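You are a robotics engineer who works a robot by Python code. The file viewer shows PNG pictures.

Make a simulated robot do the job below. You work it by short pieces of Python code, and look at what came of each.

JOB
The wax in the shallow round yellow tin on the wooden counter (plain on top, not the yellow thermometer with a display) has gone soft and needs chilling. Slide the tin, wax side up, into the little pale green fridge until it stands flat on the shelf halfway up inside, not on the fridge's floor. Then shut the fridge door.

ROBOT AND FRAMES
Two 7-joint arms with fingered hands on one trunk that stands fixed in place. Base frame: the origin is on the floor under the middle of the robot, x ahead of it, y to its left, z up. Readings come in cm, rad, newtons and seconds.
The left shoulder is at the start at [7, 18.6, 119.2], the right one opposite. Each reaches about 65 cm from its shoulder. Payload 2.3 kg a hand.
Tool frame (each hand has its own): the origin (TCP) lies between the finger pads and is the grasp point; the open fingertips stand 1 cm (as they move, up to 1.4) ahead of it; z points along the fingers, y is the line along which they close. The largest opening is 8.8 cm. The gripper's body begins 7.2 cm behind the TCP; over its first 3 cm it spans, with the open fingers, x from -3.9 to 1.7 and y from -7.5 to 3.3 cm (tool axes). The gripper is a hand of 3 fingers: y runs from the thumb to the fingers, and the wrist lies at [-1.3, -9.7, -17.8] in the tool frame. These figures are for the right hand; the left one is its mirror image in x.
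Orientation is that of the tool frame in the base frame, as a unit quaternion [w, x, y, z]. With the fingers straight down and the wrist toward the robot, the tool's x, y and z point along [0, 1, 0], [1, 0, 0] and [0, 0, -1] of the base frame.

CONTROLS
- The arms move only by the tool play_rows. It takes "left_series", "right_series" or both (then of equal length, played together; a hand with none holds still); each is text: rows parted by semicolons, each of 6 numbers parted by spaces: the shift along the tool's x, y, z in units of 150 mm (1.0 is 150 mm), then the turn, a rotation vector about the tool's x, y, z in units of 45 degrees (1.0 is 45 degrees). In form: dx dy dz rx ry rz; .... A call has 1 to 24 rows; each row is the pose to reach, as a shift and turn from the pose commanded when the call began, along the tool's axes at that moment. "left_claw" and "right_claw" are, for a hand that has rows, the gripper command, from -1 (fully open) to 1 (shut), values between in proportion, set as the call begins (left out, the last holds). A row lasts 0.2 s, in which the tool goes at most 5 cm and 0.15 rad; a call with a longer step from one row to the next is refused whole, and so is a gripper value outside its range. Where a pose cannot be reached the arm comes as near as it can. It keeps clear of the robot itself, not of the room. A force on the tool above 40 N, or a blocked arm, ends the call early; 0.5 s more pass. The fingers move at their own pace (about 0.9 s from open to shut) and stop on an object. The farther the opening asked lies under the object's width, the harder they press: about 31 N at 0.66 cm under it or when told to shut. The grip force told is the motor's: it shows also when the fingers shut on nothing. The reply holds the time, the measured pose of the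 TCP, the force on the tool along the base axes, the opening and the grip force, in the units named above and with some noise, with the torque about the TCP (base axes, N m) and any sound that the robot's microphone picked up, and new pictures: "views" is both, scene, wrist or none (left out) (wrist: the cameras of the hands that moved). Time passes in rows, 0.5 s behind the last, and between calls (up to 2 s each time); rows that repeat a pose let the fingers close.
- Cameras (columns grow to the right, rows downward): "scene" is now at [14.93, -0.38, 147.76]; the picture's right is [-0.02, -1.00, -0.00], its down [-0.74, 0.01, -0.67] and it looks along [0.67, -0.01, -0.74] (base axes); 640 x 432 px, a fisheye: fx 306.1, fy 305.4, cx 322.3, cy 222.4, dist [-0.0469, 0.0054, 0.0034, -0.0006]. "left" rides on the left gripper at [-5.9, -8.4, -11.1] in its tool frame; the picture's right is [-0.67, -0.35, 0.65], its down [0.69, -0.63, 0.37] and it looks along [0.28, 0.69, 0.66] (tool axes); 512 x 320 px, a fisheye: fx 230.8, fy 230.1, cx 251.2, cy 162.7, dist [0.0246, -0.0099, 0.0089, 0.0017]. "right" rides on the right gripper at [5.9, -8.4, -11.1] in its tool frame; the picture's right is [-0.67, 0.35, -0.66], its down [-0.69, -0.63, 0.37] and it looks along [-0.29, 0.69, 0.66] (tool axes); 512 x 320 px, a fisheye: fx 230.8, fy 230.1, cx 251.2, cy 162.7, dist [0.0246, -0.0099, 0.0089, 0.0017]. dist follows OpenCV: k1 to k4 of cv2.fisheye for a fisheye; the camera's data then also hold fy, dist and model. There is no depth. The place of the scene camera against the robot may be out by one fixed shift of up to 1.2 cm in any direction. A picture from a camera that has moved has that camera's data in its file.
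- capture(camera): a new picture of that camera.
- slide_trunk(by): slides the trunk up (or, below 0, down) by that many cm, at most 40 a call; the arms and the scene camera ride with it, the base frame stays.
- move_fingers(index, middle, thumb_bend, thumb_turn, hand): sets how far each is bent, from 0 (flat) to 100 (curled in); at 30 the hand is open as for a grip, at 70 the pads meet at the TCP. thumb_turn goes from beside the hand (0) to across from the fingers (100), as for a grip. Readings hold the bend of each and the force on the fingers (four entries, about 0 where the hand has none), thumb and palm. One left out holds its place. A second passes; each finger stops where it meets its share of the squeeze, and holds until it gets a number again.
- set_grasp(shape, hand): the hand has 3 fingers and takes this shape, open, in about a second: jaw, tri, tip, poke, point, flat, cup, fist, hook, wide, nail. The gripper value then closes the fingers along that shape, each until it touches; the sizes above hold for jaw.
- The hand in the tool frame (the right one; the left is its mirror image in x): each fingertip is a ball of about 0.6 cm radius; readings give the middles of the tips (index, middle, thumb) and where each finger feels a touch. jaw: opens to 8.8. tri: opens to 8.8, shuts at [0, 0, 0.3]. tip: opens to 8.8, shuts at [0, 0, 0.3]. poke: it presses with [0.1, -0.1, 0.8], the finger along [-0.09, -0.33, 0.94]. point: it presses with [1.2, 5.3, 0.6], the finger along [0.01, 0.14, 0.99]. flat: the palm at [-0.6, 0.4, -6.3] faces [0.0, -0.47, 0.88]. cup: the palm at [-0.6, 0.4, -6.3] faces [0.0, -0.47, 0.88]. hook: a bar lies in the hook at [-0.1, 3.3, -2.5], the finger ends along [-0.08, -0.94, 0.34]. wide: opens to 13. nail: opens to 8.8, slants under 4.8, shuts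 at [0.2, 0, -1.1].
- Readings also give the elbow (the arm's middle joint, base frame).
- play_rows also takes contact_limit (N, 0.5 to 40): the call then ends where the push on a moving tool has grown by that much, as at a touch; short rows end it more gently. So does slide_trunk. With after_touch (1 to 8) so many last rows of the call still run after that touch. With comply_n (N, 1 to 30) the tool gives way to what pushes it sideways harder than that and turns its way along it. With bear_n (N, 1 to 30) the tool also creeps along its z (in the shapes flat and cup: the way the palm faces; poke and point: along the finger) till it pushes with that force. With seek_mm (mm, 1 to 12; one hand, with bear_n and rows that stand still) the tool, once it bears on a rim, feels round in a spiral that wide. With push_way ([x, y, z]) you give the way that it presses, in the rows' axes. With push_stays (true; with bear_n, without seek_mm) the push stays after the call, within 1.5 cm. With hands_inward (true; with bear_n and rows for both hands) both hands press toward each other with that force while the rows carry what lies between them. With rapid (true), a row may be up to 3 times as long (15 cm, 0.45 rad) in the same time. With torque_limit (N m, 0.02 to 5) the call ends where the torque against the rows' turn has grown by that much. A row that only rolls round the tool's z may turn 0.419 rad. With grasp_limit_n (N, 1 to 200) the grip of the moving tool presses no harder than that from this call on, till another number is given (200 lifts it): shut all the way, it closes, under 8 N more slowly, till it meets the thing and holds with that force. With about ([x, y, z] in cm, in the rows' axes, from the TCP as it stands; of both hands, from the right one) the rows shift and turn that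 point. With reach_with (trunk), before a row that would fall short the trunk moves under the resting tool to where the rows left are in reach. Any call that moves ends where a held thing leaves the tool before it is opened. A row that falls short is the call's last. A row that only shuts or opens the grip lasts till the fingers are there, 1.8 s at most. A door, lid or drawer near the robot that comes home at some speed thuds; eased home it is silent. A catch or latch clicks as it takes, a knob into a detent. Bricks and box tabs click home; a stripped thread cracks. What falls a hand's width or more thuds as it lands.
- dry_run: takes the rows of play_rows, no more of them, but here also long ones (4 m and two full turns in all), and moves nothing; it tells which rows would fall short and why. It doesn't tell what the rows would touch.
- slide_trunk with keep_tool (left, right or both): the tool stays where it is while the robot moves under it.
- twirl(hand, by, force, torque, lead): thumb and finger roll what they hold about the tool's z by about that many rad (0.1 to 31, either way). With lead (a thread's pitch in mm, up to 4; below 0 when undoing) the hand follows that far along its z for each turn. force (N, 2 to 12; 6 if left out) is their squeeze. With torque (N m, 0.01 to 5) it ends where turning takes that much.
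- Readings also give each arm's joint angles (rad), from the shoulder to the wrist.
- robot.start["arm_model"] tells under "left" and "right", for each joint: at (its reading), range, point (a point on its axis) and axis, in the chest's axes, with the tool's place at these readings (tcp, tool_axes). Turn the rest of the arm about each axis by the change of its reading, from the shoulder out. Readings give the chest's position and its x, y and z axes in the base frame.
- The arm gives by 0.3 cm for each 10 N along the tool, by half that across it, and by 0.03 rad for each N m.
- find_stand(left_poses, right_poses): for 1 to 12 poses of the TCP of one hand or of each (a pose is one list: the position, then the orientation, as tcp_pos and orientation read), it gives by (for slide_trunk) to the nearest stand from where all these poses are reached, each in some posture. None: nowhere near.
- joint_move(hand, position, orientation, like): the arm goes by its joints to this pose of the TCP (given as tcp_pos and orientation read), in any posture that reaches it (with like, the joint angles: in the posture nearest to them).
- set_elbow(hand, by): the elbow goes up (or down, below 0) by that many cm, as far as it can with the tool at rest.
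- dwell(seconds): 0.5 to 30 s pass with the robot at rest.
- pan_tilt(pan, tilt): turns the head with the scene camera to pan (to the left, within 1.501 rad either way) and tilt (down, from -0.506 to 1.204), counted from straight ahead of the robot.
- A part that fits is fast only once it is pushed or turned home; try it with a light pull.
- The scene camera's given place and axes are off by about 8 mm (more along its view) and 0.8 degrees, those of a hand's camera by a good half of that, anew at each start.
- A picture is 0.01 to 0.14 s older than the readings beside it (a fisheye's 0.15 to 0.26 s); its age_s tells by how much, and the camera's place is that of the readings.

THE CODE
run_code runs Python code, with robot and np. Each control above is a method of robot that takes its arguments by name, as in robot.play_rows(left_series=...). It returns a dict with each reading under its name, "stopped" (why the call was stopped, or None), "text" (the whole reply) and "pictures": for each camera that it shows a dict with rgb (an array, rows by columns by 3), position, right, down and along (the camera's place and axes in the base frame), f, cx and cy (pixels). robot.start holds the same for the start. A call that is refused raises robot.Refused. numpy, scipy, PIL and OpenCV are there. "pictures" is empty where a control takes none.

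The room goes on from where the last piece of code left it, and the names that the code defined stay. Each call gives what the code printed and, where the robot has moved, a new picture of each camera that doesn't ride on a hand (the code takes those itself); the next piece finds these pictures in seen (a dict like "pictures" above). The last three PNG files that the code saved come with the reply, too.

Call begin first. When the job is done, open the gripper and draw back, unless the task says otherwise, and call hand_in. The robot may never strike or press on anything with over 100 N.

Request:
begin()

```text
The code runs in /workdir/runs/start0.
time_s: 0.0
left_tcp_pos: [42.53, 10.19, 118.76]
left_orientation: [-0.001, 0.706, 0.708, 0.0]
left_ft_force: [0.6, -0.1, -0.7]
left_wrist_torque: [0.0, 0.0, -0.01]
left_width: 8.76
left_grasp_force: 0.1
left_shape: jaw
left_bend: [30.0, 30.0, 30.0, 97.0]
left_finger forces: [0.1, 0.1, 0.0, 0.1, 0.0, 0.0]
left_fingertips: [[-0.43, 4.84, 0.12], [0.95, 5.02, 0.33], [-0.04, -4.99, 0.11]]
left_joint angles: [2.475, 0.567, 1.171, 1.765, 1.738, 1.278, -2.011]
left_elbow: [20.19, 29.06, 134.57]
right_tcp_pos: [32.36, -27.25, 120.28]
right_orientation: [-0.001, 0.708, 0.706, 0.001]
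right_ft_force: [0.4, 0.2, -0.1]
right_wrist_torque: [0.0, -0.02, 0.05]
right_width: 8.74
right_grasp_force: 0.1
right_shape: jaw
right_bend: [30.0, 30.0, 30.0, 97.0]
right_finger forces: [0.0, 0.0, 0.0, 0.0, 0.0, 0.0]
right_fingertips: [[0.48, 4.92, 0.16], [-0.87, 5.01, 0.24], [-0.02, -5.01, 0.04]]
right_joint angles: [2.971, 1.332, 1.004, 2.084, -1.347, -1.635, 0.714]
right_elbow: [9.53, -40.39, 126.29]
trunk travel left (down, up): [-75.0, 9.0]
chest position: [0.36, -0.12, 119.26]
chest axes: [[1.0, 0.0, -0.0036], [0.0, 1.0, 0.0014], [0.0036, -0.0014, 1.0]]
head pan, tilt: [-0.019, 0.834]
at 0 s; pictures: scene
```

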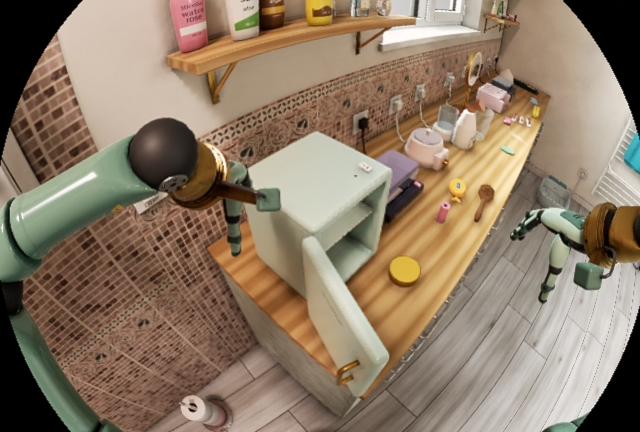

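```python
import numpy as np, cv2, json
from PIL import Image
s=robot.start
print(s.keys())
print(s['arm_model'])
p=s['pictures']['scene']
print({k:v for k,v in p.items() if k!='rgb'})
def save(p,name,scale=2,crop=None):
    im=Image.fromarray(p['rgb'])
    if crop: im=im.crop(crop)
    im=im.resize((int(im.width*scale),int(im.height*scale)),Image.LANCZOS)
    im.save(name)
save(p,'s0.png',4,(220,110,520,420))
l=robot.capture(camera='left'); r=robot.capture(camera='right')
print(l.keys())
L0=l['pictures']['left']; R0=r['pictures']['right']
save(L0,'l0.png'); save(R0,'r0.png')
print({k:v for k,v in L0.items() if k!='rgb'})
print({k:v for k,v in R0.items() if k!='rgb'})
```

```text
dict_keys(['stopped', 'text', 'time_s', 'left_tcp_pos', 'left_orientation', 'left_ft_force', 'left_wrist_torque', 'left_width', 'left_grasp_force', 'left_shape', 'left_bend', 'left_finger forces', 'left_fingertips', 'left_joint angles', 'left_elbow', 'right_tcp_pos', 'right_orientation', 'right_ft_force', 'right_wrist_torque', 'right_width', 'right_grasp_force', 'right_shape', 'right_bend', 'right_finger forces', 'right_fingertips', 'right_joint angles', 'right_elbow', 'trunk travel left (down, up)', 'chest position', 'chest axes', 'head pan, tilt', 'pictures', 'arm_model'])
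{'left': {'at': [2.47418, 0.56741, 1.17059, 1.7654, 1.73835, 1.27793, -2.01114], 'range': [[-1.15192, 2.96706], [-0.40143, 2.56563], [-2.56563, 2.56563], [0.03491, 2.51327], [-2.86234, 2.86234], [-2.00713, 2.00713], [-3.00197, 3.00197]], 'point': [[6.57, 13.39, -0.02], [6.57, 18.76, -0.03], [10.14, 22.45, 4.52], [19.87, 29.29, 15.5], [24.7, 24.31, 17.2], [31.87, 11.87, 17.48], [35.21, 11.86, 13.11]], 'axis': [[0.0, -1.0, 0.0014], [-0.7877, 0.0009, 0.6161], [-0.5196, -0.5383, -0.6635], [0.5965, 0.3275, -0.7328], [-0.4998, 0.8659, -0.0198], [0.7187, 0.4274, 0.5484], [-0.607, 0.0012, 0.7947]], 'slides': [False, False, False, False, False, False, False], 'tcp': [41.68, 10.57, -0.23], 'tool_axes': [[-0.0003, 1.0, -0.0018], [1.0, 0.0003, 0.0066], [0.0066, -0.0018, -1.0]]}, 'right': {'at': [2.96985, 1.33099, 1.00322, 2.08445, -1.34739, -1.6352, 0.71332], 'range': [[-1.15192, 2.96706], [-0.40143, 2.56563], [-2.56563, 2.56563], [0.03491, 2.51327], [-2.86234, 2.86234], [-2.00713, 2.00713], [-3.00197, 3.00197]], 'point': [[6.57, -13.06, 0.01], [6.57, -18.43, 0.02], [6.85, -25.09, 1.64], [9.02, -40.18, 7.06], [13.65, -37.49, 11.79], [21.71, -28.12, 19.1], [25.06, -28.13, 14.73]], 'axis': [[0.0, -1.0, 0.0014], [0.9859, -0.0002, -0.1674], [0.0398, -0.971, 0.2356], [-0.7439, 0.1286, 0.6558], [0.5615, 0.6525, 0.5089], [0.5182, -0.7568, 0.3984], [0.6076, -0.0021, -0.7942]], 'slides': [False, False, False, False, False, False, False], 'tcp': [31.53, -26.89, 1.38], 'tool_axes': [[0.002, 1.0, -0.0011], [1.0, -0.002, 0.0073], [0.0073, -0.0012, -1.0]]}}
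{'position': array([ 14.93,  -0.38, 147.76]), 'right': array([-0.0187, -0.9998, -0.0013]), 'down': array([-0.743 ,  0.0148, -0.6692]), 'along': array([ 0.6691, -0.0115, -0.7431]), 'f': 306.1, 'cx': 322.3, 'cy': 222.4, 'fy': 305.4, 'dist': array([-0.0469,  0.0054,  0.0034, -0.0006]), 'model': 'fisheye', 'age_s': 0.205}
dict_keys(['stopped', 'text', 'taken', 'pictures'])
{'position': array([ 34.09,   4.3 , 129.87]), 'right': array([-0.349 , -0.6692, -0.656 ]), 'down': array([-0.6298,  0.6859, -0.3647]), 'along': array([ 0.694 ,  0.2858, -0.6608]), 'f': 230.8, 'cx': 251.2, 'cy': 162.7, 'fy': 230.1, 'dist': array([ 0.0246, -0.0099,  0.0089,  0.0017]), 'model': 'fisheye', 'age_s': 0.198}
{'position': array([ 23.92, -21.25, 131.41]), 'right': array([ 0.347 , -0.6716,  0.6546]), 'down': array([-0.6295, -0.6842, -0.3683]), 'along': array([ 0.6953, -0.2842, -0.6602]), 'f': 230.8, 'cx': 251.2, 'cy': 162.7, 'fy': 230.1, 'dist': array([ 0.0246, -0.0099,  0.0089,  0.0017]), 'model': 'fisheye', 'age_s': 0.215}
at 0 s; pictures: s0.png, l0.png, r0.png
```

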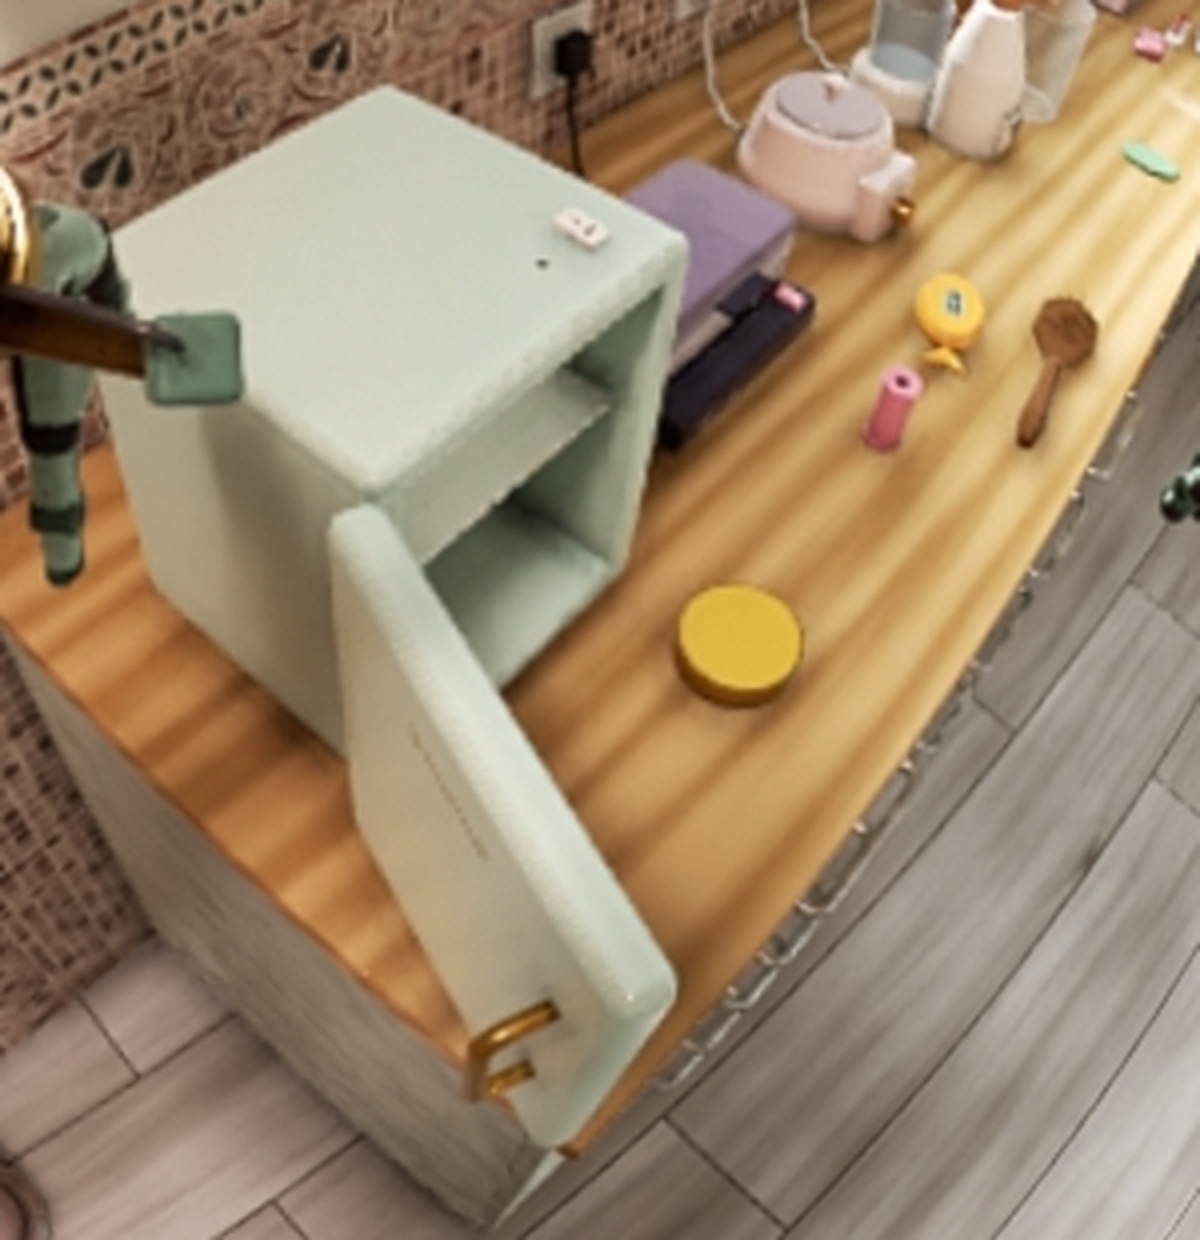

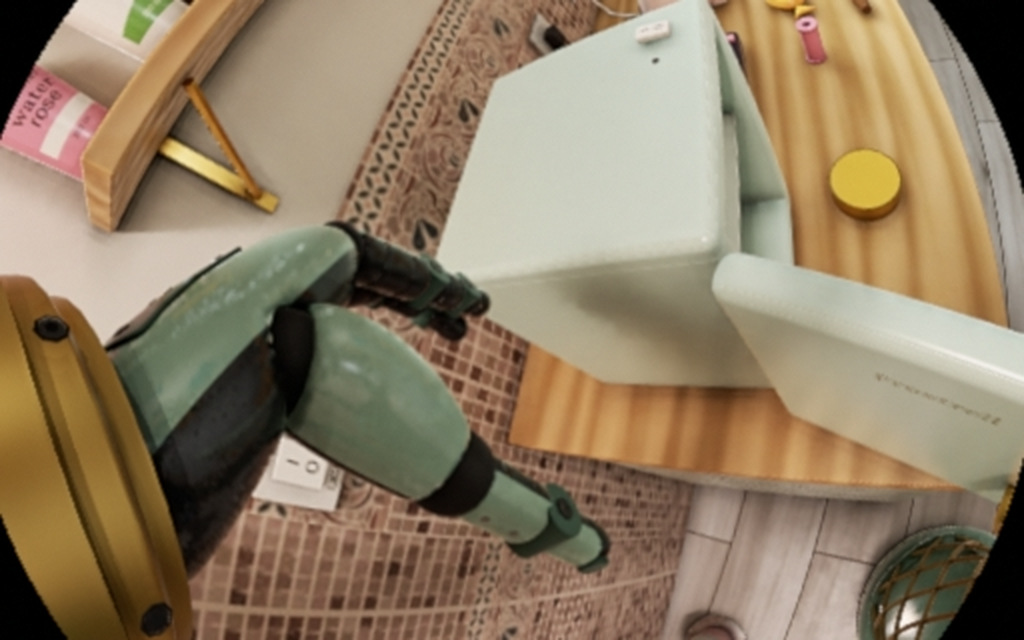

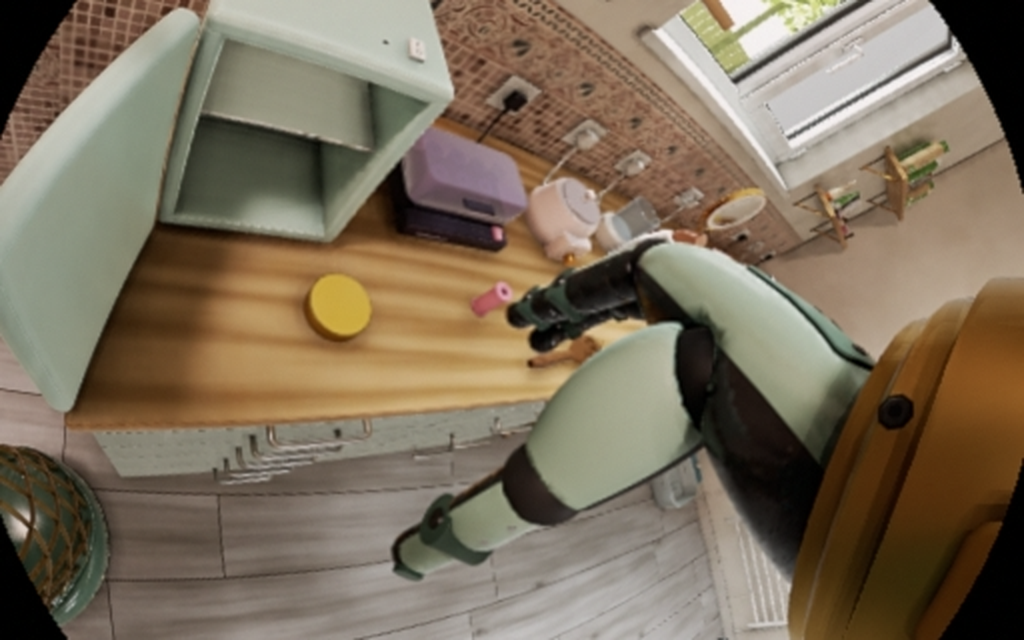

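```python
from scipy.spatial.transform import Rotation as Rot
S0=s['pictures']['scene']
def ray(p,u,v):
    x=(u-p['cx'])/p['f']; y=(v-p['cy'])/p['fy']; rd=np.hypot(x,y); k=p['dist']; th=rd
    for _ in range(30):
        f=th*(1+k[0]*th**2+k[1]*th**4+k[2]*th**6+k[3]*th**8)-rd
        df=1+3*k[0]*th**2+5*k[1]*th**4+7*k[2]*th**6+9*k[3]*th**8
        th-=f/df
    if rd<1e-9: d=np.array(p['along'])
    else: d=np.sin(th)*(x/rd*np.array(p['right'])+y/rd*np.array(p['down']))+np.cos(th)*np.array(p['along'])
    return np.array(p['position'],float),d/np.linalg.norm(d)
def proj(p,X):
    X=np.atleast_2d(X)-p['position']
    a=X@p['right']; b=X@p['down']; c=X@p['along']; r=np.hypot(a,b)+1e-12; th=np.arctan2(r,c); k=p['dist']
    td=th*(1+k[0]*th**2+k[1]*th**4+k[2]*th**6+k[3]*th**8)
    return np.stack([p['cx']+p['f']*td*a/r,p['cy']+p['fy']*td*b/r],1)
def tri(obs):
    A=np.zeros((3,3)); b=np.zeros(3); rs=[]
    for p,u,v in obs:
        o,d=ray(p,u,v); M=np.eye(3)-np.outer(d,d); A+=M; b+=M@o; rs.append((o,M))
    X=np.linalg.solve(A,b)
    return X.round(2),[round(float(np.linalg.norm(M@(X-o))),2) for o,M in rs]
def onz(p,u,v,z):
    o,d=ray(p,u,v); return (o+d*(z-o[2])/d[2]).round(2)
def sc(u,v): return (S0,220+u/4-0.375,110+v/4-0.375)
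def lc(u,v): return (L0,u/2-.25,v/2-.25)
def rc(u,v): return (R0,u/2-.25,v/2-.25)
print('tin top',tri([sc(740,637),lc(866,179),rc(340,305)]))
print('switch',tri([sc(580,226),lc(652,30),rc(417,48)]))
print('led',tri([sc(543,263),lc(656,61),rc(386,42)]))
print('pink',tri([sc(902,381),lc(806,22),rc(502,291)]))
print('fr bottom right',tri([sc(622,577),rc(328,241)]))
print('fr top right',tri([sc(685,240),rc(452,95)]))
print('shelf right',tri([sc(608,405),rc(372,151)]))
print('counter corner',tri([sc(568,1157),rc(68,428)]))
print('door top hinge',tri([sc(355,512),lc(730,262),rc(185,12)]))
print('fr top back right',tri([sc(390,87),lc(497,80)]))
```

```text
tin top (array([ 56.23, -21.79,  84.36]), [0.46, 0.81, 0.47])
switch (array([ 61.98,  -9.34, 112.16]), [0.35, 0.68, 0.33])
led (array([ 60.  ,  -7.34, 111.43]), [0.35, 0.63, 0.29])
pink (array([ 74.62, -37.12,  89.03]), [0.52, 1.1, 0.7])
fr bottom right (array([ 60.62, -14.75,  85.01]), [0.26, 0.26])
fr top right (array([ 61.77, -14.78, 111.06]), [0.03, 0.03])
shelf right (array([ 61.84, -12.21,  99.47]), [0.14, 0.14])
counter corner (array([24.56, -8.84, 80.48]), [0.13, 0.13])
door top hinge (array([ 44.97,   1.16, 111.34]), [0.3, 0.69, 0.39])
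fr top back right (array([ 71.5 ,   0.12, 114.28]), [0.48, 0.48])
at 0 s; pictures: none, as the robot has not moved
```

```python
from scipy.optimize import least_squares
AM=s['arm_model']
state={'r':s}
def q2R(q): return Rot.from_quat([q[1],q[2],q[3],q[0]]).as_matrix()
def R2q(R):
    q=Rot.from_matrix(R).as_quat(); return [float(q[3]),float(q[0]),float(q[1]),float(q[2])]
def pose(h):
    r=state['r']; return np.array(r[h+'_tcp_pos'],float),q2R(r[h+'_orientation'])
def fk(h,q,chest=None):
    m=AM[h]; R=np.eye(3); t=np.zeros(3); pts=[]
    for i in range(7):
        a=np.array(m['axis'][i]); a/=np.linalg.norm(a); p=np.array(m['point'][i])
        pts.append(R@p+t)
        Ri=Rot.from_rotvec(a*(q[i]-m['at'][i])).as_matrix()
        t=R@(p-Ri@p)+t; R=R@Ri
    tcp=R@np.array(m['tcp'])+t; Rt=R@np.array(m['tool_axes']).T
    C=np.array(state['r']['chest axes']).T; c=np.array(state['r']['chest position'] if chest is None else chest)
    return C@tcp+c, C@Rt, np.array(pts)@C.T+c
def Rside(head,pitch,roll=0):
    # right hand: x up, z heading/pitch down
    h=np.radians(head); p=np.radians(pitch)
    z=np.array([np.cos(h)*np.cos(p),np.sin(h)*np.cos(p),-np.sin(p)])
    y=np.array([np.sin(h),-np.cos(h),0]); x=np.cross(y,z)
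    return np.stack([x,y,z],1)@Rot.from_rotvec([0,0,np.radians(roll)]).as_matrix()
def ik(h,P,R,q0,chest=None):
    lo,hi=np.array(AM[h]['range']).T
    def f(q):
        p,Rt,_=fk(h,q,chest)
        return np.r_[p-P,20*Rot.from_matrix(Rt@R.T).as_rotvec(),0.02*(q-q0)]
    o=least_squares(f,np.clip(q0,lo+.01,hi-.01),bounds=(lo,hi))
    return o.x,np.linalg.norm(o.fun[:6])
def rows_to(h,targets,step=3.0,ang=0.11,base=None,hold=0):
    P0,R0_=pose(h) if base is None else base
    rows=[]; Pa,Ra=P0,R0_
    for P,R in targets:
        P=np.array(P,float); R=Ra if R is None else R
        rv=Rot.from_matrix(Ra.T@R).as_rotvec()
        n=max(1,int(np.ceil(max(np.linalg.norm(P-Pa)/step,np.linalg.norm(rv)/ang))))
        for i in range(1,n+1):
            Pi=Pa+(P-Pa)*i/n; Ri=Ra@Rot.from_rotvec(rv*i/n).as_matrix()
            rows.append(np.r_[R0_.T@(Pi-P0)/15,Rot.from_matrix(R0_.T@Ri).as_rotvec()/(np.pi/4)])
        Pa,Ra=P,R
    rows+= [rows[-1]]*hold
    return rows
def fmt(rows): return '; '.join(' '.join('%.5f'%v for v in r) for r in rows)
def show(r,h):
    print('t',r['time_s'],'stopped',r['stopped'])
    for k in ['tcp_pos','orientation','ft_force','wrist_torque','width','grasp_force','finger forces','joint angles','elbow']:
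        print('  ',k,r.get(h+'_'+k),end=';')
    print()
def go(h,targets,step=3.0,ang=0.11,hold=0,quiet=False,**kw):
    rows=rows_to(h,targets,step,ang,hold=hold)
    assert len(rows)<=24,len(rows)
    if 'claw' in kw: kw[h+'_claw']=kw.pop('claw')
    r=robot.play_rows(**{h+'_series':fmt(rows)},**kw); state['r']=r
    if not quiet: show(r,h)
    return r
def dry(h,targets,step=4.5,ang=0.145):
    rows=rows_to(h,targets,step,ang)
    r=robot.dry_run(**{h+'_series':fmt(rows)}); print(len(rows),r['text']); return r
print(fk('right',s['right_joint angles']))
for nm,(u,v) in dict(backleft=(512,442),frbl=(607,382)).items(): print(nm,onz(*lc(u,v),81.5))
print('door end top',onz(*sc(650,1000),111.3),'door end bottom',onz(*sc(550,1145),84))
for P,R in [((44,-25,106),Rside(50,20)),((56,-22,83),Rside(50,20)),((59,-3,100),Rside(75,20))]:
    print(P,robot.find_stand(right_poses=[list(P)+R2q(R)])['text'])
    q,e=ik('right',np.array(P),R,np.array(s['right_joint angles'])); print(q.round(2),e,fk('right',q)[2][[3,5]].round(1))
dry('right',[((44,-25,108),Rside(50,20))])
```

```text
(array([ 31.89539786, -27.00727931, 120.53344817]), array([[ 0.00254318,  1.00001641,  0.00556347],
       [ 0.99999748, -0.00256956,  0.00229336],
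       [ 0.00239292,  0.0055552 , -1.00001672]]), array([[  6.930036  , -13.180014  , 119.228064  ],
       [  6.93006915, -18.550028  , 119.23054601],
       [  7.2129071 , -25.21394377, 120.83390958],
       [  9.3922987 , -40.31703908, 126.21363416],
       [ 14.03081119, -37.64141605, 130.94350147],
       [ 22.10544127, -28.29390651, 138.26621067],
       [ 25.4478652 , -28.29044205, 133.89035411]]))
backleft [67.15 32.58 81.5 ]
frbl [64.29 16.55 81.5 ]
door end top [ 25.    -7.83 111.3 ] door end bottom [24.68 -7.55 84.  ]
(44, -25, 106) by: 0.0
[ 2.97  2.42  0.33  2.18 -2.3  -0.76  1.37] 0.00011222958766926603 [[  6.2 -34.3 102.5]
 [ 25.6 -31.9 110.9]]
(56, -22, 83) by: -20.0
[ 2.97  2.57 -0.18  1.6  -0.25  0.09 -1.01] 12.391102962095891 [[  5.8 -30.7  99.7]
 [ 25.7 -28.4  92.7]]
(59, -3, 100) by: -10.0
[ 1.41  0.4   1.12  0.99 -1.6   0.23  1.53] 0.0003371554364063518 [[ 28.4 -25.5 114.8]
 [ 45.2 -17.1 104.9]]
10 every row is in reach
right fingertips at the last pose, as now bent (base frame): [[47.9, -27.7, 108.5], [47.7, -28.1, 107.1], [40.1, -21.6, 108.0]]
at 0 s; pictures: scene
```

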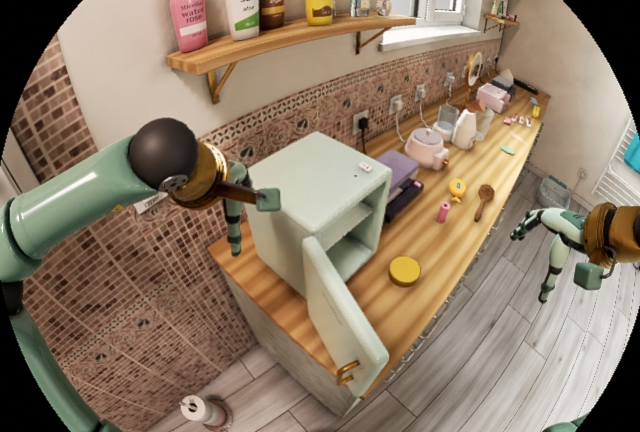

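```python
V={}
def snap(name,cam='right',scale=2,sv=True):
    r=robot.capture(camera=cam); p=r['pictures'][cam]; p['cam']=cam
    if cam!='scene': p['tool']=pose(cam)
    V[name]=p
    if sv: save(p,name+'.png',scale)
    return p
L0['cam']='left';R0['cam']='right';S0['cam']='scene'; L0['tool']=pose('left'); R0['tool']=pose('right')
V.update(L0=L0,R0=R0,S0=S0)
def settle(t=0.5):
    state['r']=robot.dwell(seconds=t); return state['r']
go('right',[((44,-27,112),Rside(50,25))],step=2.5,ang=0.09)
settle(); snap('R1')
```

```text
t 4.0 stopped None
   tcp_pos [44.01, -26.98, 112.06];   orientation [-0.226, 0.765, 0.357, 0.486];   ft_force [0.8, -0.2, 0.0];   wrist_torque [0.0, -0.02, 0.02];   width 8.75;   grasp_force 0.0;   finger forces [0.1, 0.0, 0.1, 0.0, 0.1, 0.0];   joint angles [2.489, 1.81, 0.735, 2.231, -2.231, -0.6, 1.871];   elbow [5.91, -40.97, 115.29];
at 5 s; pictures: scene, R1.png
```

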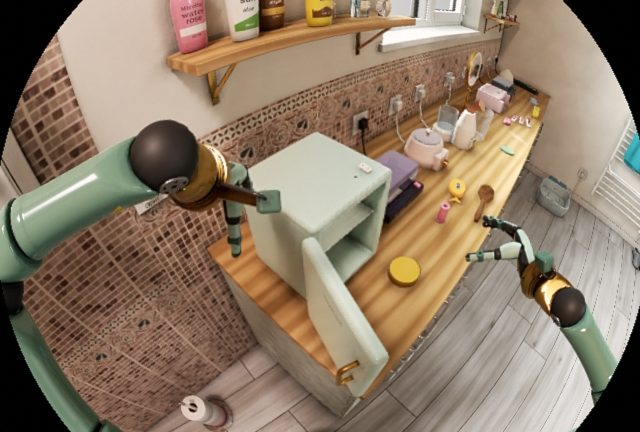

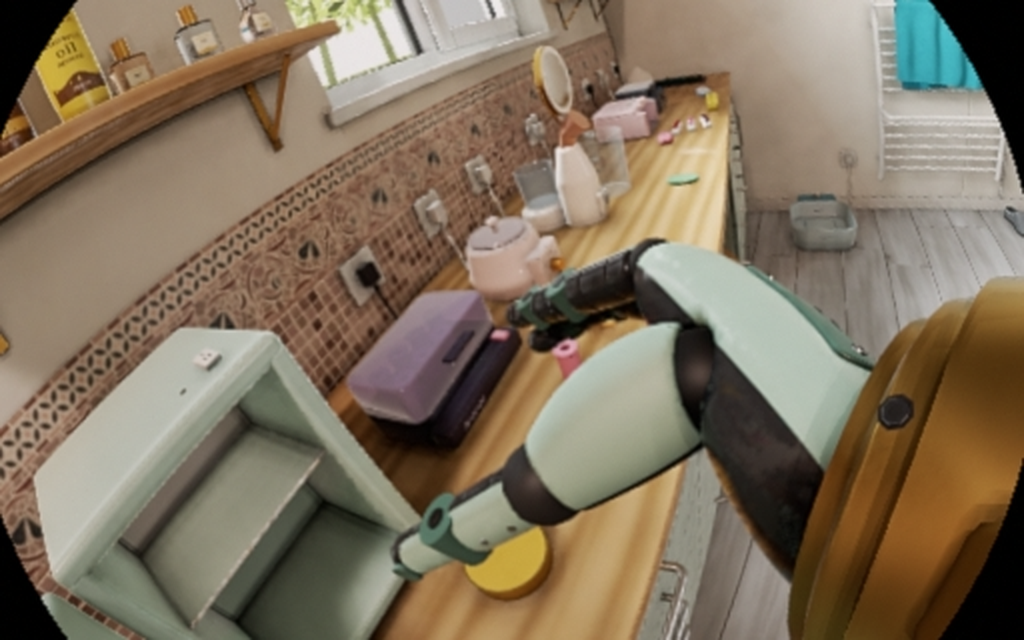

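```python
go('right',[((45,-24,108),Rside(80,35))],step=2.5,ang=0.09)
settle(); snap('R2')
go('right',[((49,-27,100),Rside(85,15))],step=2.5,ang=0.09)
settle(); snap('R3')
```

```text
t 6.5 stopped None
   tcp_pos [45.09, -23.97, 108.14];   orientation [-0.296, 0.68, 0.568, 0.355];   ft_force [1.5, 0.4, 0.2];   wrist_torque [0.01, -0.01, -0.01];   width 8.75;   grasp_force 0.0;   finger forces [0.0, 0.0, 0.1, 0.0, 0.1, 0.0];   joint angles [2.258, 1.435, 0.726, 1.777, -0.735, -0.44, 0.271];   elbow [11.75, -41.02, 120.86];
t 9.2 stopped None
   tcp_pos [48.9, -26.83, 99.72];   orientation [-0.413, 0.584, 0.537, 0.448];   ft_force [0.4, 0.6, 0.1];   wrist_torque [0.0, 0.01, 0.0];   width 8.75;   grasp_force 0.0;   finger forces [0.1, 0.1, 0.0, 0.0, 0.0, 0.0];   joint angles [1.264, 0.99, 1.175, 0.798, 0.454, -1.059, -0.712];   elbow [20.5, -36.7, 114.09];
at 10 s; pictures: scene, R2.png, R3.png
```

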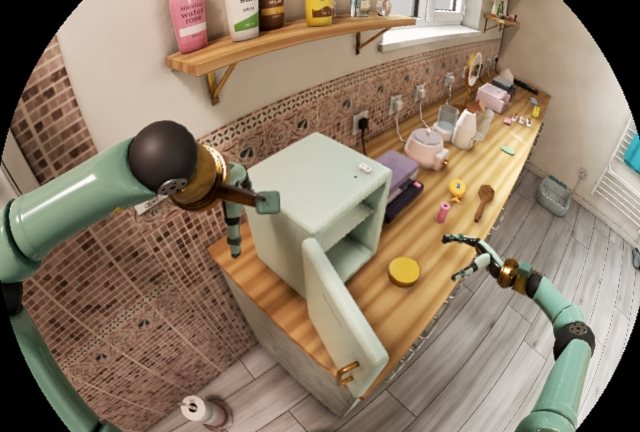

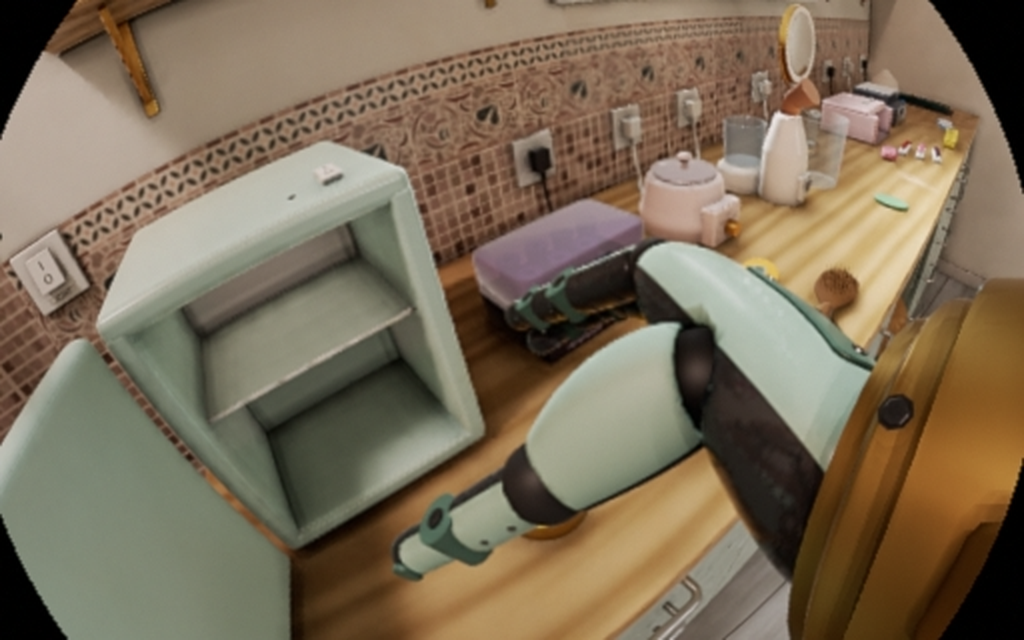

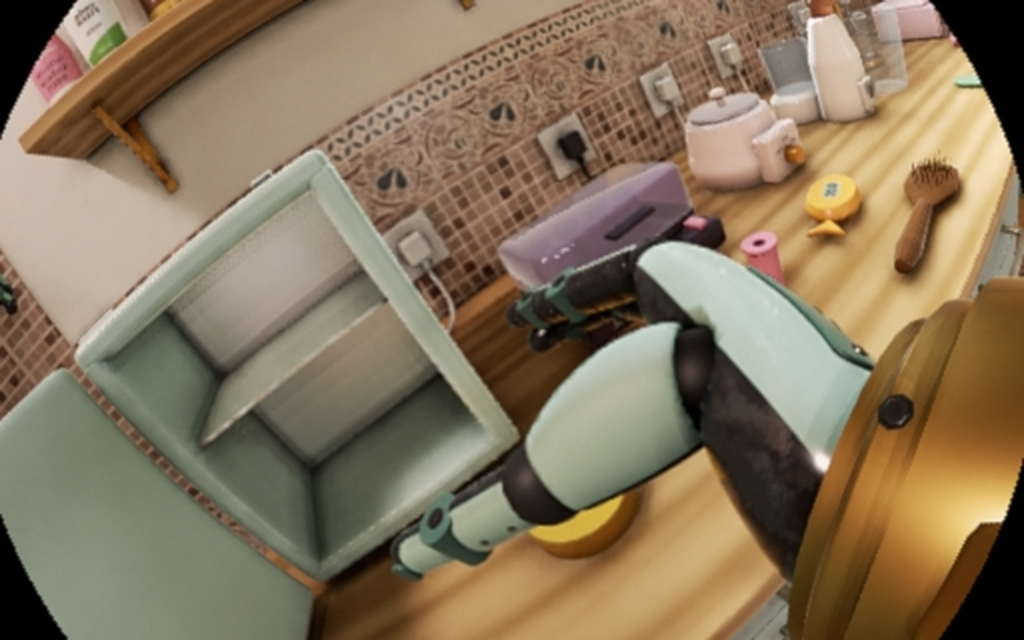

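```python
go('right',[((50,-27,101),Rside(55,60))],step=2.5,ang=0.09)
settle(); snap('R4')
go('right',[((43,-22,102),Rside(60,60,0))],step=2.5,ang=0.09)
settle(); snap('R5')
go('right',[((45,-24,104),Rside(75,25,25))],step=2.5,ang=0.09)
settle(); snap('R6')
```

```text
t 12.7 stopped None
   tcp_pos [49.8, -27.15, 101.15];   orientation [-0.12, 0.855, 0.449, 0.229];   ft_force [-0.1, 0.0, -0.4];   wrist_torque [-0.02, -0.04, 0.04];   width 8.75;   grasp_force 0.0;   finger forces [0.0, 0.0, 0.1, 0.0, 0.0, 0.0];   joint angles [2.4, 0.602, 0.021, 1.808, 0.183, 0.237, -0.003];   elbow [21.24, -31.4, 131.84];
t 15.0 stopped None
   tcp_pos [42.97, -22.18, 102.03];   orientation [-0.127, 0.836, 0.483, 0.227];   ft_force [-0.2, -0.2, -0.4];   wrist_torque [-0.03, 0.04, 0.0];   width 8.75;   grasp_force 0.0;   finger forces [0.0, 0.0, 0.1, 0.1, 0.0, 0.0];   joint angles [2.62, 0.604, -0.04, 2.243, 0.131, 0.459, 0.007];   elbow [18.1, -31.69, 134.34];
t 18.2 stopped None
   tcp_pos [45.22, -23.66, 103.97];   orientation [-0.413, 0.765, 0.356, 0.342];   ft_force [0.3, 0.1, 0.2];   wrist_torque [0.02, -0.01, 0.0];   width 8.75;   grasp_force 0.0;   finger forces [0.0, 0.0, 0.0, 0.0, 0.0, 0.1];   joint angles [2.525, 1.147, 0.115, 1.836, 0.101, -0.194, 0.066];   elbow [14.56, -39.54, 125.69];
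at 19 s; pictures: scene, R4.png, R5.png, R6.png
```

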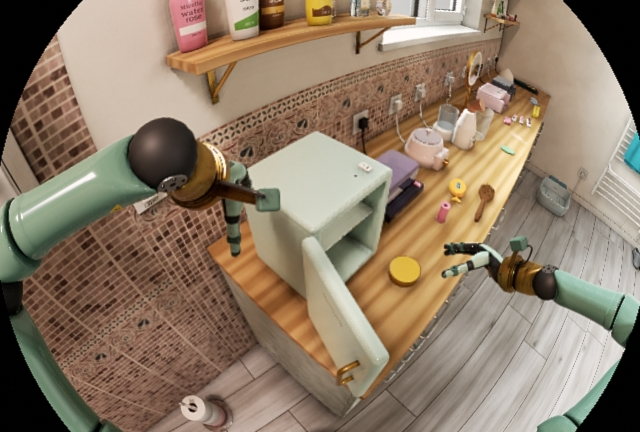

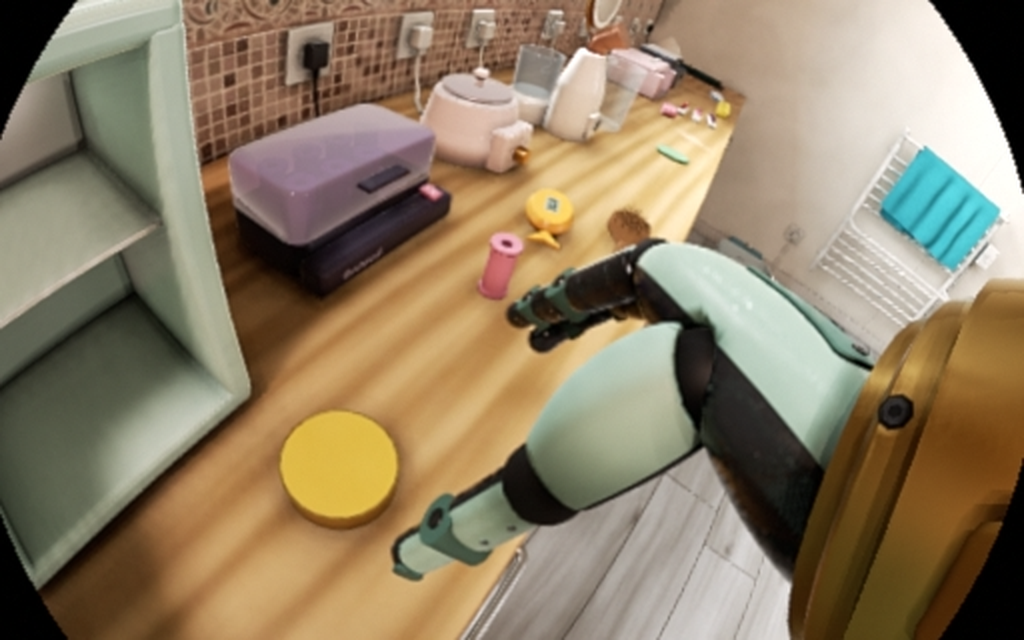

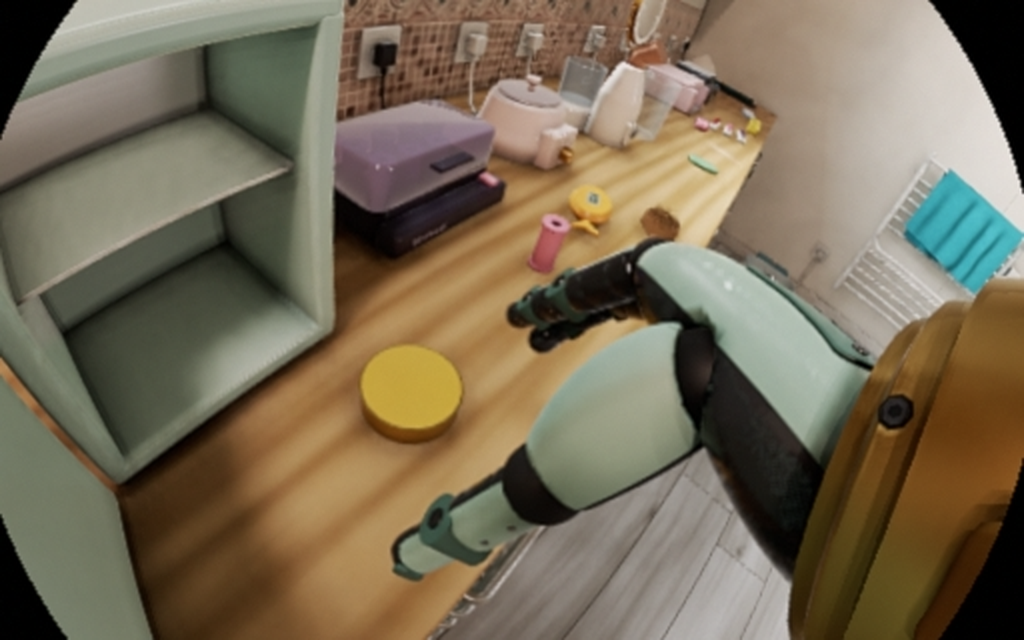

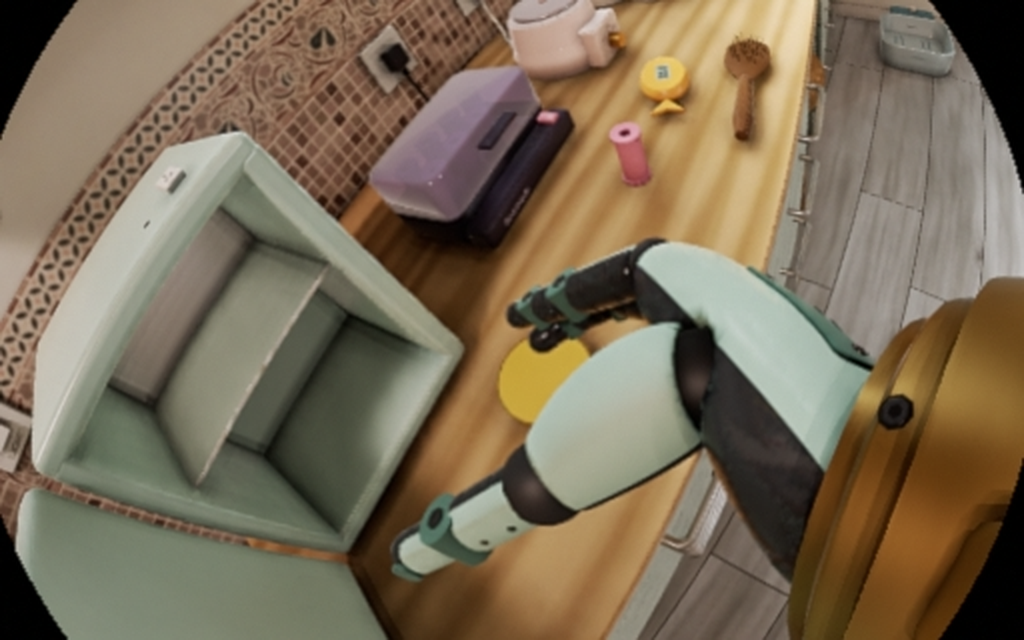

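```python
import itertools
def rays(p,uv):
    uv=np.atleast_2d(uv).astype(float)
    x=(uv[:,0]-p['cx'])/p['f']; y=(uv[:,1]-p['cy'])/p['fy']; rd=np.hypot(x,y)+1e-12; k=p['dist']; th=rd.copy()
    for _ in range(10):
        th-=(th*(1+k[0]*th**2+k[1]*th**4+k[2]*th**6+k[3]*th**8)-rd)/(1+3*k[0]*th**2+5*k[1]*th**4+7*k[2]*th**6+9*k[3]*th**8)
    return np.stack([np.sin(th)*x/rd,np.sin(th)*y/rd,np.cos(th)],1)
def camR(p):
    M=np.stack([p['right'],p['down'],p['along']],1); U,_,Vt=np.linalg.svd(M); return U@Vt
sift=cv2.SIFT_create(4000,contrastThreshold=0.02)
handpoly=np.array([[380,585],[385,530],[450,480],[520,430],[545,370],[495,325],[510,290],[630,230],[700,235],[870,340],[960,270],[1024,270],[1024,640],[780,640],[770,560],[700,470],[560,535],[470,575]])
F={}
def feats(n):
    p=V[n]; g=cv2.cvtColor(cv2.resize(p['rgb'],None,fx=2,fy=2,interpolation=cv2.INTER_CUBIC),cv2.COLOR_RGB2GRAY)
    m=np.full(g.shape,255,np.uint8)
    if p['cam']=='right': cv2.fillPoly(m,[handpoly],0)
    if p['cam']=='left': cv2.fillPoly(m,[np.c_[1010-handpoly[:,0],handpoly[:,1]]],0)
    m[cv2.dilate((g<6).astype(np.uint8),np.ones((9,9)))>0]=0
    k,d=sift.detectAndCompute(g,m); d=np.sqrt(d/d.sum(1,keepdims=True))
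    uv=np.array([q.pt for q in k])/2-0.25-0.125
    F[n]=(uv,d,rays(p,uv))
names=['R0','R1','R2','R3','R4','R5','R6','S0','L0']
for n in names: feats(n)
M=[]
bf=cv2.BFMatcher()
for a,b in itertools.combinations(names,2):
    mm=bf.knnMatch(F[a][1],F[b][1],k=2); ij=np.array([(m.queryIdx,m.trainIdx) for m,n in mm if m.distance<0.78*n.distance])
    if len(ij)==0: continue
    da=F[a][2][ij[:,0]]; db=F[b][2][ij[:,1]]
    wa=da@camR(V[a]).T; wb=db@camR(V[b]).T; t=V[b]['position']-V[a]['position']; t=t/np.linalg.norm(t)
    n=np.cross(t,wa); e=(n*wb).sum(1)/np.linalg.norm(n,axis=1)
    ok=np.abs(e)<0.04
    print(a,b,len(ij),ok.sum(),np.round(np.median(e[ok])*230,1) if ok.any() else None,end=' | ')
    if ok.sum()>=5: M.append((a,b,da[ok],db[ok]))
cams=['right','scene','left']
def adj(n,x):
    p=V[n]; c=x[6*cams.index(p['cam']):][:6]; i=names.index(n); w=x[18+6*i:][:6]
    R=camR(p); return p['position']+R@c[:3]+w[:3], Rot.from_rotvec(w[3:]).as_matrix()@R@Rot.from_rotvec(c[3:]).as_matrix()
def res(x,raw=False):
    A={n:adj(n,x) for n in names}; out=[]
    for a,b,da,db in M:
        wa=da@A[a][1].T; wb=db@A[b][1].T; t=A[b][0]-A[a][0]; t=t/np.linalg.norm(t)
        na=np.cross(t,wa); nb=np.cross(t,wb)
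        out.append((na*wb).sum(1)/np.sqrt((na**2).sum(1)+(nb**2).sum(1))*230/0.35)
    out=np.concatenate(out)
    if raw: return out
    out=np.sign(out)*np.sqrt(4*np.log1p(out**2/4))
    pr=np.r_[x[:3]/.3,x[3:6]/.006,x[6:9]/.8,x[9:12]/.01,x[12:15]/.3,x[15:18]/.006,(x[18:].reshape(-1,6)/[.07,.07,.07,.002,.002,.002]).ravel()]
    return np.r_[out,pr]
o=least_squares(res,np.zeros(18+6*len(names)),x_scale=np.tile([1,1,1,.02,.02,.02],3+len(names)))
XB=o.x; print(); print(XB.reshape(-1,6).round(4)); print(np.median(np.abs(res(XB*0,True))),np.median(np.abs(res(XB,True))),len(res(XB,True)))
print(np.sqrt(np.diag(np.linalg.inv(o.jac.T@o.jac)))[:18].round(4))
```

```text
R0 R1 438 369 0.1 | R0 R2 336 249 -0.0 | R0 R3 154 100 0.2 | R0 R4 178 155 -0.2 | R0 R5 204 174 -0.8 | R0 R6 185 154 0.6 | R0 S0 140 79 -0.4 | R0 L0 104 36 0.5 | R1 R2 884 751 -0.1 | R1 R3 456 285 -0.1 | R1 R4 371 341 1.2 | R1 R5 293 260 0.6 | R1 R6 589 449 0.5 | R1 S0 238 134 0.1 | R1 L0 324 80 -6.0 | R2 R3 572 395 0.1 | R2 R4 345 307 0.9 | R2 R5 254 224 0.1 | R2 R6 680 532 0.7 | R2 S0 210 89 -0.1 | R2 L0 342 82 -5.7 | R3 R4 221 181 0.8 | R3 R5 129 99 0.5 | R3 R6 565 373 -0.5 | R3 S0 92 16 -0.1 | R3 L0 195 20 -5.4 | R4 R5 449 436 -0.6 | R4 R6 303 282 1.2 | R4 S0 76 54 -1.1 | R4 L0 30 2 -5.2 | R5 R6 158 139 0.5 | R5 S0 72 52 -1.2 | R5 L0 23 8 -4.3 | R6 S0 134 53 1.0 | R6 L0 209 56 -5.3 | S0 L0 382 288 1.9 | 
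[[ 2.725e-01 -2.090e-02 -1.461e-01  3.000e-03  1.300e-03  2.500e-03]
 [-4.140e-02 -4.191e-01 -3.068e-01  1.600e-03 -4.000e-03  4.200e-03]
 [ 4.788e-01  4.298e-01  3.763e-01 -4.800e-03  2.100e-03  2.500e-03]
 [ 4.030e-02  2.370e-02  4.560e-02 -2.300e-03  6.000e-04 -9.000e-04]
 [ 1.008e-01 -5.470e-02  8.800e-02  1.300e-03  1.200e-03 -4.000e-04]
 [ 2.270e-02 -6.770e-02 -9.050e-02  1.100e-03 -1.700e-03  8.000e-04]
 [ 1.000e-02  8.700e-03  2.060e-02  3.000e-04 -1.000e-04 -1.000e-03]
 [-1.020e-02  6.510e-02 -2.150e-02  2.000e-04 -2.300e-03 -1.000e-04]
 [-3.170e-02  3.400e-03 -4.050e-02 -8.000e-04  8.000e-04 -5.000e-04]
 [-1.231e-01  1.670e-02  3.350e-02  7.000e-04 -5.000e-04  1.400e-03]
 [ 8.000e-04  3.000e-04  3.900e-03  2.000e-04 -1.000e-04 -0.000e+00]
 [-9.600e-03  4.500e-03 -3.920e-02  2.000e-04  6.000e-04  1.000e-04]]
1.1152111056031653 0.2872167380306369 7302
[0.0639 0.0776 0.0957 0.0014 0.0017 0.002  0.1531 0.1289 0.1967 0.0024
 0.0026 0.0027 0.1385 0.1288 0.1237 0.0024 0.0025 0.0026]
at 19 s; pictures: none, as the robot has not moved
```

```python
def cor(n):
    p=dict(V[n]) if isinstance(n,str) else dict(n)
    if isinstance(n,str) and n in names: P,R=adj(n,XB)
    else:
        c=XB[6*cams.index(p['cam']):][:6]; R=camR(p); P=p['position']+R@c[:3]; R=R@Rot.from_rotvec(c[3:]).as_matrix()
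    p.update(position=P,right=R[:,0],down=R[:,1],along=R[:,2]); return p
def T(**k): return tri([(cor(n),u/2-.25,v/2-.25) for n,(u,v) in k.items()])
pts=dict(
 shelfFR=T(R0=(372,151),R1=(323,455),R2=(411,311),R4=(160,225),R5=(291,167),R6=(328,267)),
 shelfFL=T(R1=(196,623),R2=(213,418),R3=(202,444),R5=(20,301),R6=(198,484)),
 shelfBR=T(R1=(251,425),R2=(358,259),R4=(84,147),R5=(208,109),R6=(255,241)),
 shelfBL=T(R1=(141,556),R2=(202,338),R3=(221,378),R6=(156,405)),
 floorBR=T(R1=(327,503),R2=(400,359),R4=(134,293),R5=(226,244),R6=(348,316)),
 floorBL=T(R2=(268,433),R3=(312,468),R5=(63,333),R6=(265,453)),
 outBR=T(R0=(330,241),R2=(484,433),R3=(518,437),R4=(250,395),R5=(333,331),R6=(464,350)),
 outBL=T(R2=(296,548),R3=(324,581),R5=(119,484),R6=(346,552)),
 outTR=T(R1=(275,335),R2=(404,168),R3=(320,150),R6=(243,133)),
 outTL=T(R1=(58,582),R2=(99,329),R3=(76,359),R6=(40,471)),
 inTR=T(R1=(272,364),R2=(392,203),R3=(311,186),R6=(244,170)),
 inTL=T(R1=(80,588),R2=(124,343),R3=(98,364),R6=(62,467)),
 led=T(R0=(386,42),R1=(183,391),R2=(291,197),R6=(146,224),L0=(656,61)),
 pink=T(R0=(502,291),R3=(760,241),R4=(506,241),R5=(557,222),R6=(626,130)),
 tin=T(R0=(340,305),R4=(339,464),R5=(411,387),L0=(866,179)),
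)
for k,v in pts.items(): print(k,v)
a=pts['shelfFR'][0]-pts['shelfFL'][0]; print(np.degrees(np.arctan2(a[1],a[0])),np.linalg.norm(a))
a=pts['outBR'][0]-pts['outBL'][0]; print(np.degrees(np.arctan2(a[1],a[0])),np.linalg.norm(a))
save(V['R4'],'a.png',8,(125,190,215,275)); save(V['R5'],'b.png',8,(165,160,245,230))
```

```text
shelfFR (array([ 62.72, -12.21,  99.29]), [0.14, 0.22, 0.09, 0.1, 0.07, 0.05])
shelfFL (array([49.83,  0.49, 99.44]), [0.22, 0.18, 0.04, 0.27, 0.12])
shelfBR (array([71.45, -3.15, 99.9 ]), [0.0, 0.25, 0.18, 0.05, 0.09])
shelfBL (array([ 58.71,   9.18, 100.04]), [0.12, 0.04, 0.09, 0.23])
floorBR (array([71.97, -2.87, 85.28]), [0.34, 0.05, 0.19, 0.11, 0.19])
floorBL (array([59.41, 10.45, 85.17]), [0.22, 0.1, 0.16, 0.08])
outBR (array([ 62.9 , -14.85,  83.27]), [0.18, 0.1, 0.17, 0.18, 0.15, 0.09])
outBL (array([47.35,  1.09, 82.91]), [0.18, 0.17, 0.12, 0.14])
outTR (array([ 63.08, -15.04, 110.71]), [0.15, 0.14, 0.07, 0.05])
outTL (array([ 47.05,   0.74, 110.58]), [0.18, 0.09, 0.14, 0.03])
inTR (array([ 61.7 , -14.09, 109.14]), [0.11, 0.18, 0.06, 0.1])
inTL (array([ 47.76,   0.5 , 109.12]), [0.42, 0.37, 0.4, 0.25])
led (array([ 60.46,  -7.25, 111.14]), [0.17, 0.09, 0.06, 0.07, 0.34])
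pink (array([ 75.77, -37.73,  88.08]), [0.35, 0.08, 0.1, 0.08, 0.23])
tin (array([ 56.44, -21.64,  83.91]), [0.09, 0.11, 0.03, 0.04])
-44.57459952825681 18.09598297965601
-45.709565310634815 22.271409923936112
at 19 s; pictures: a.png, b.png
```

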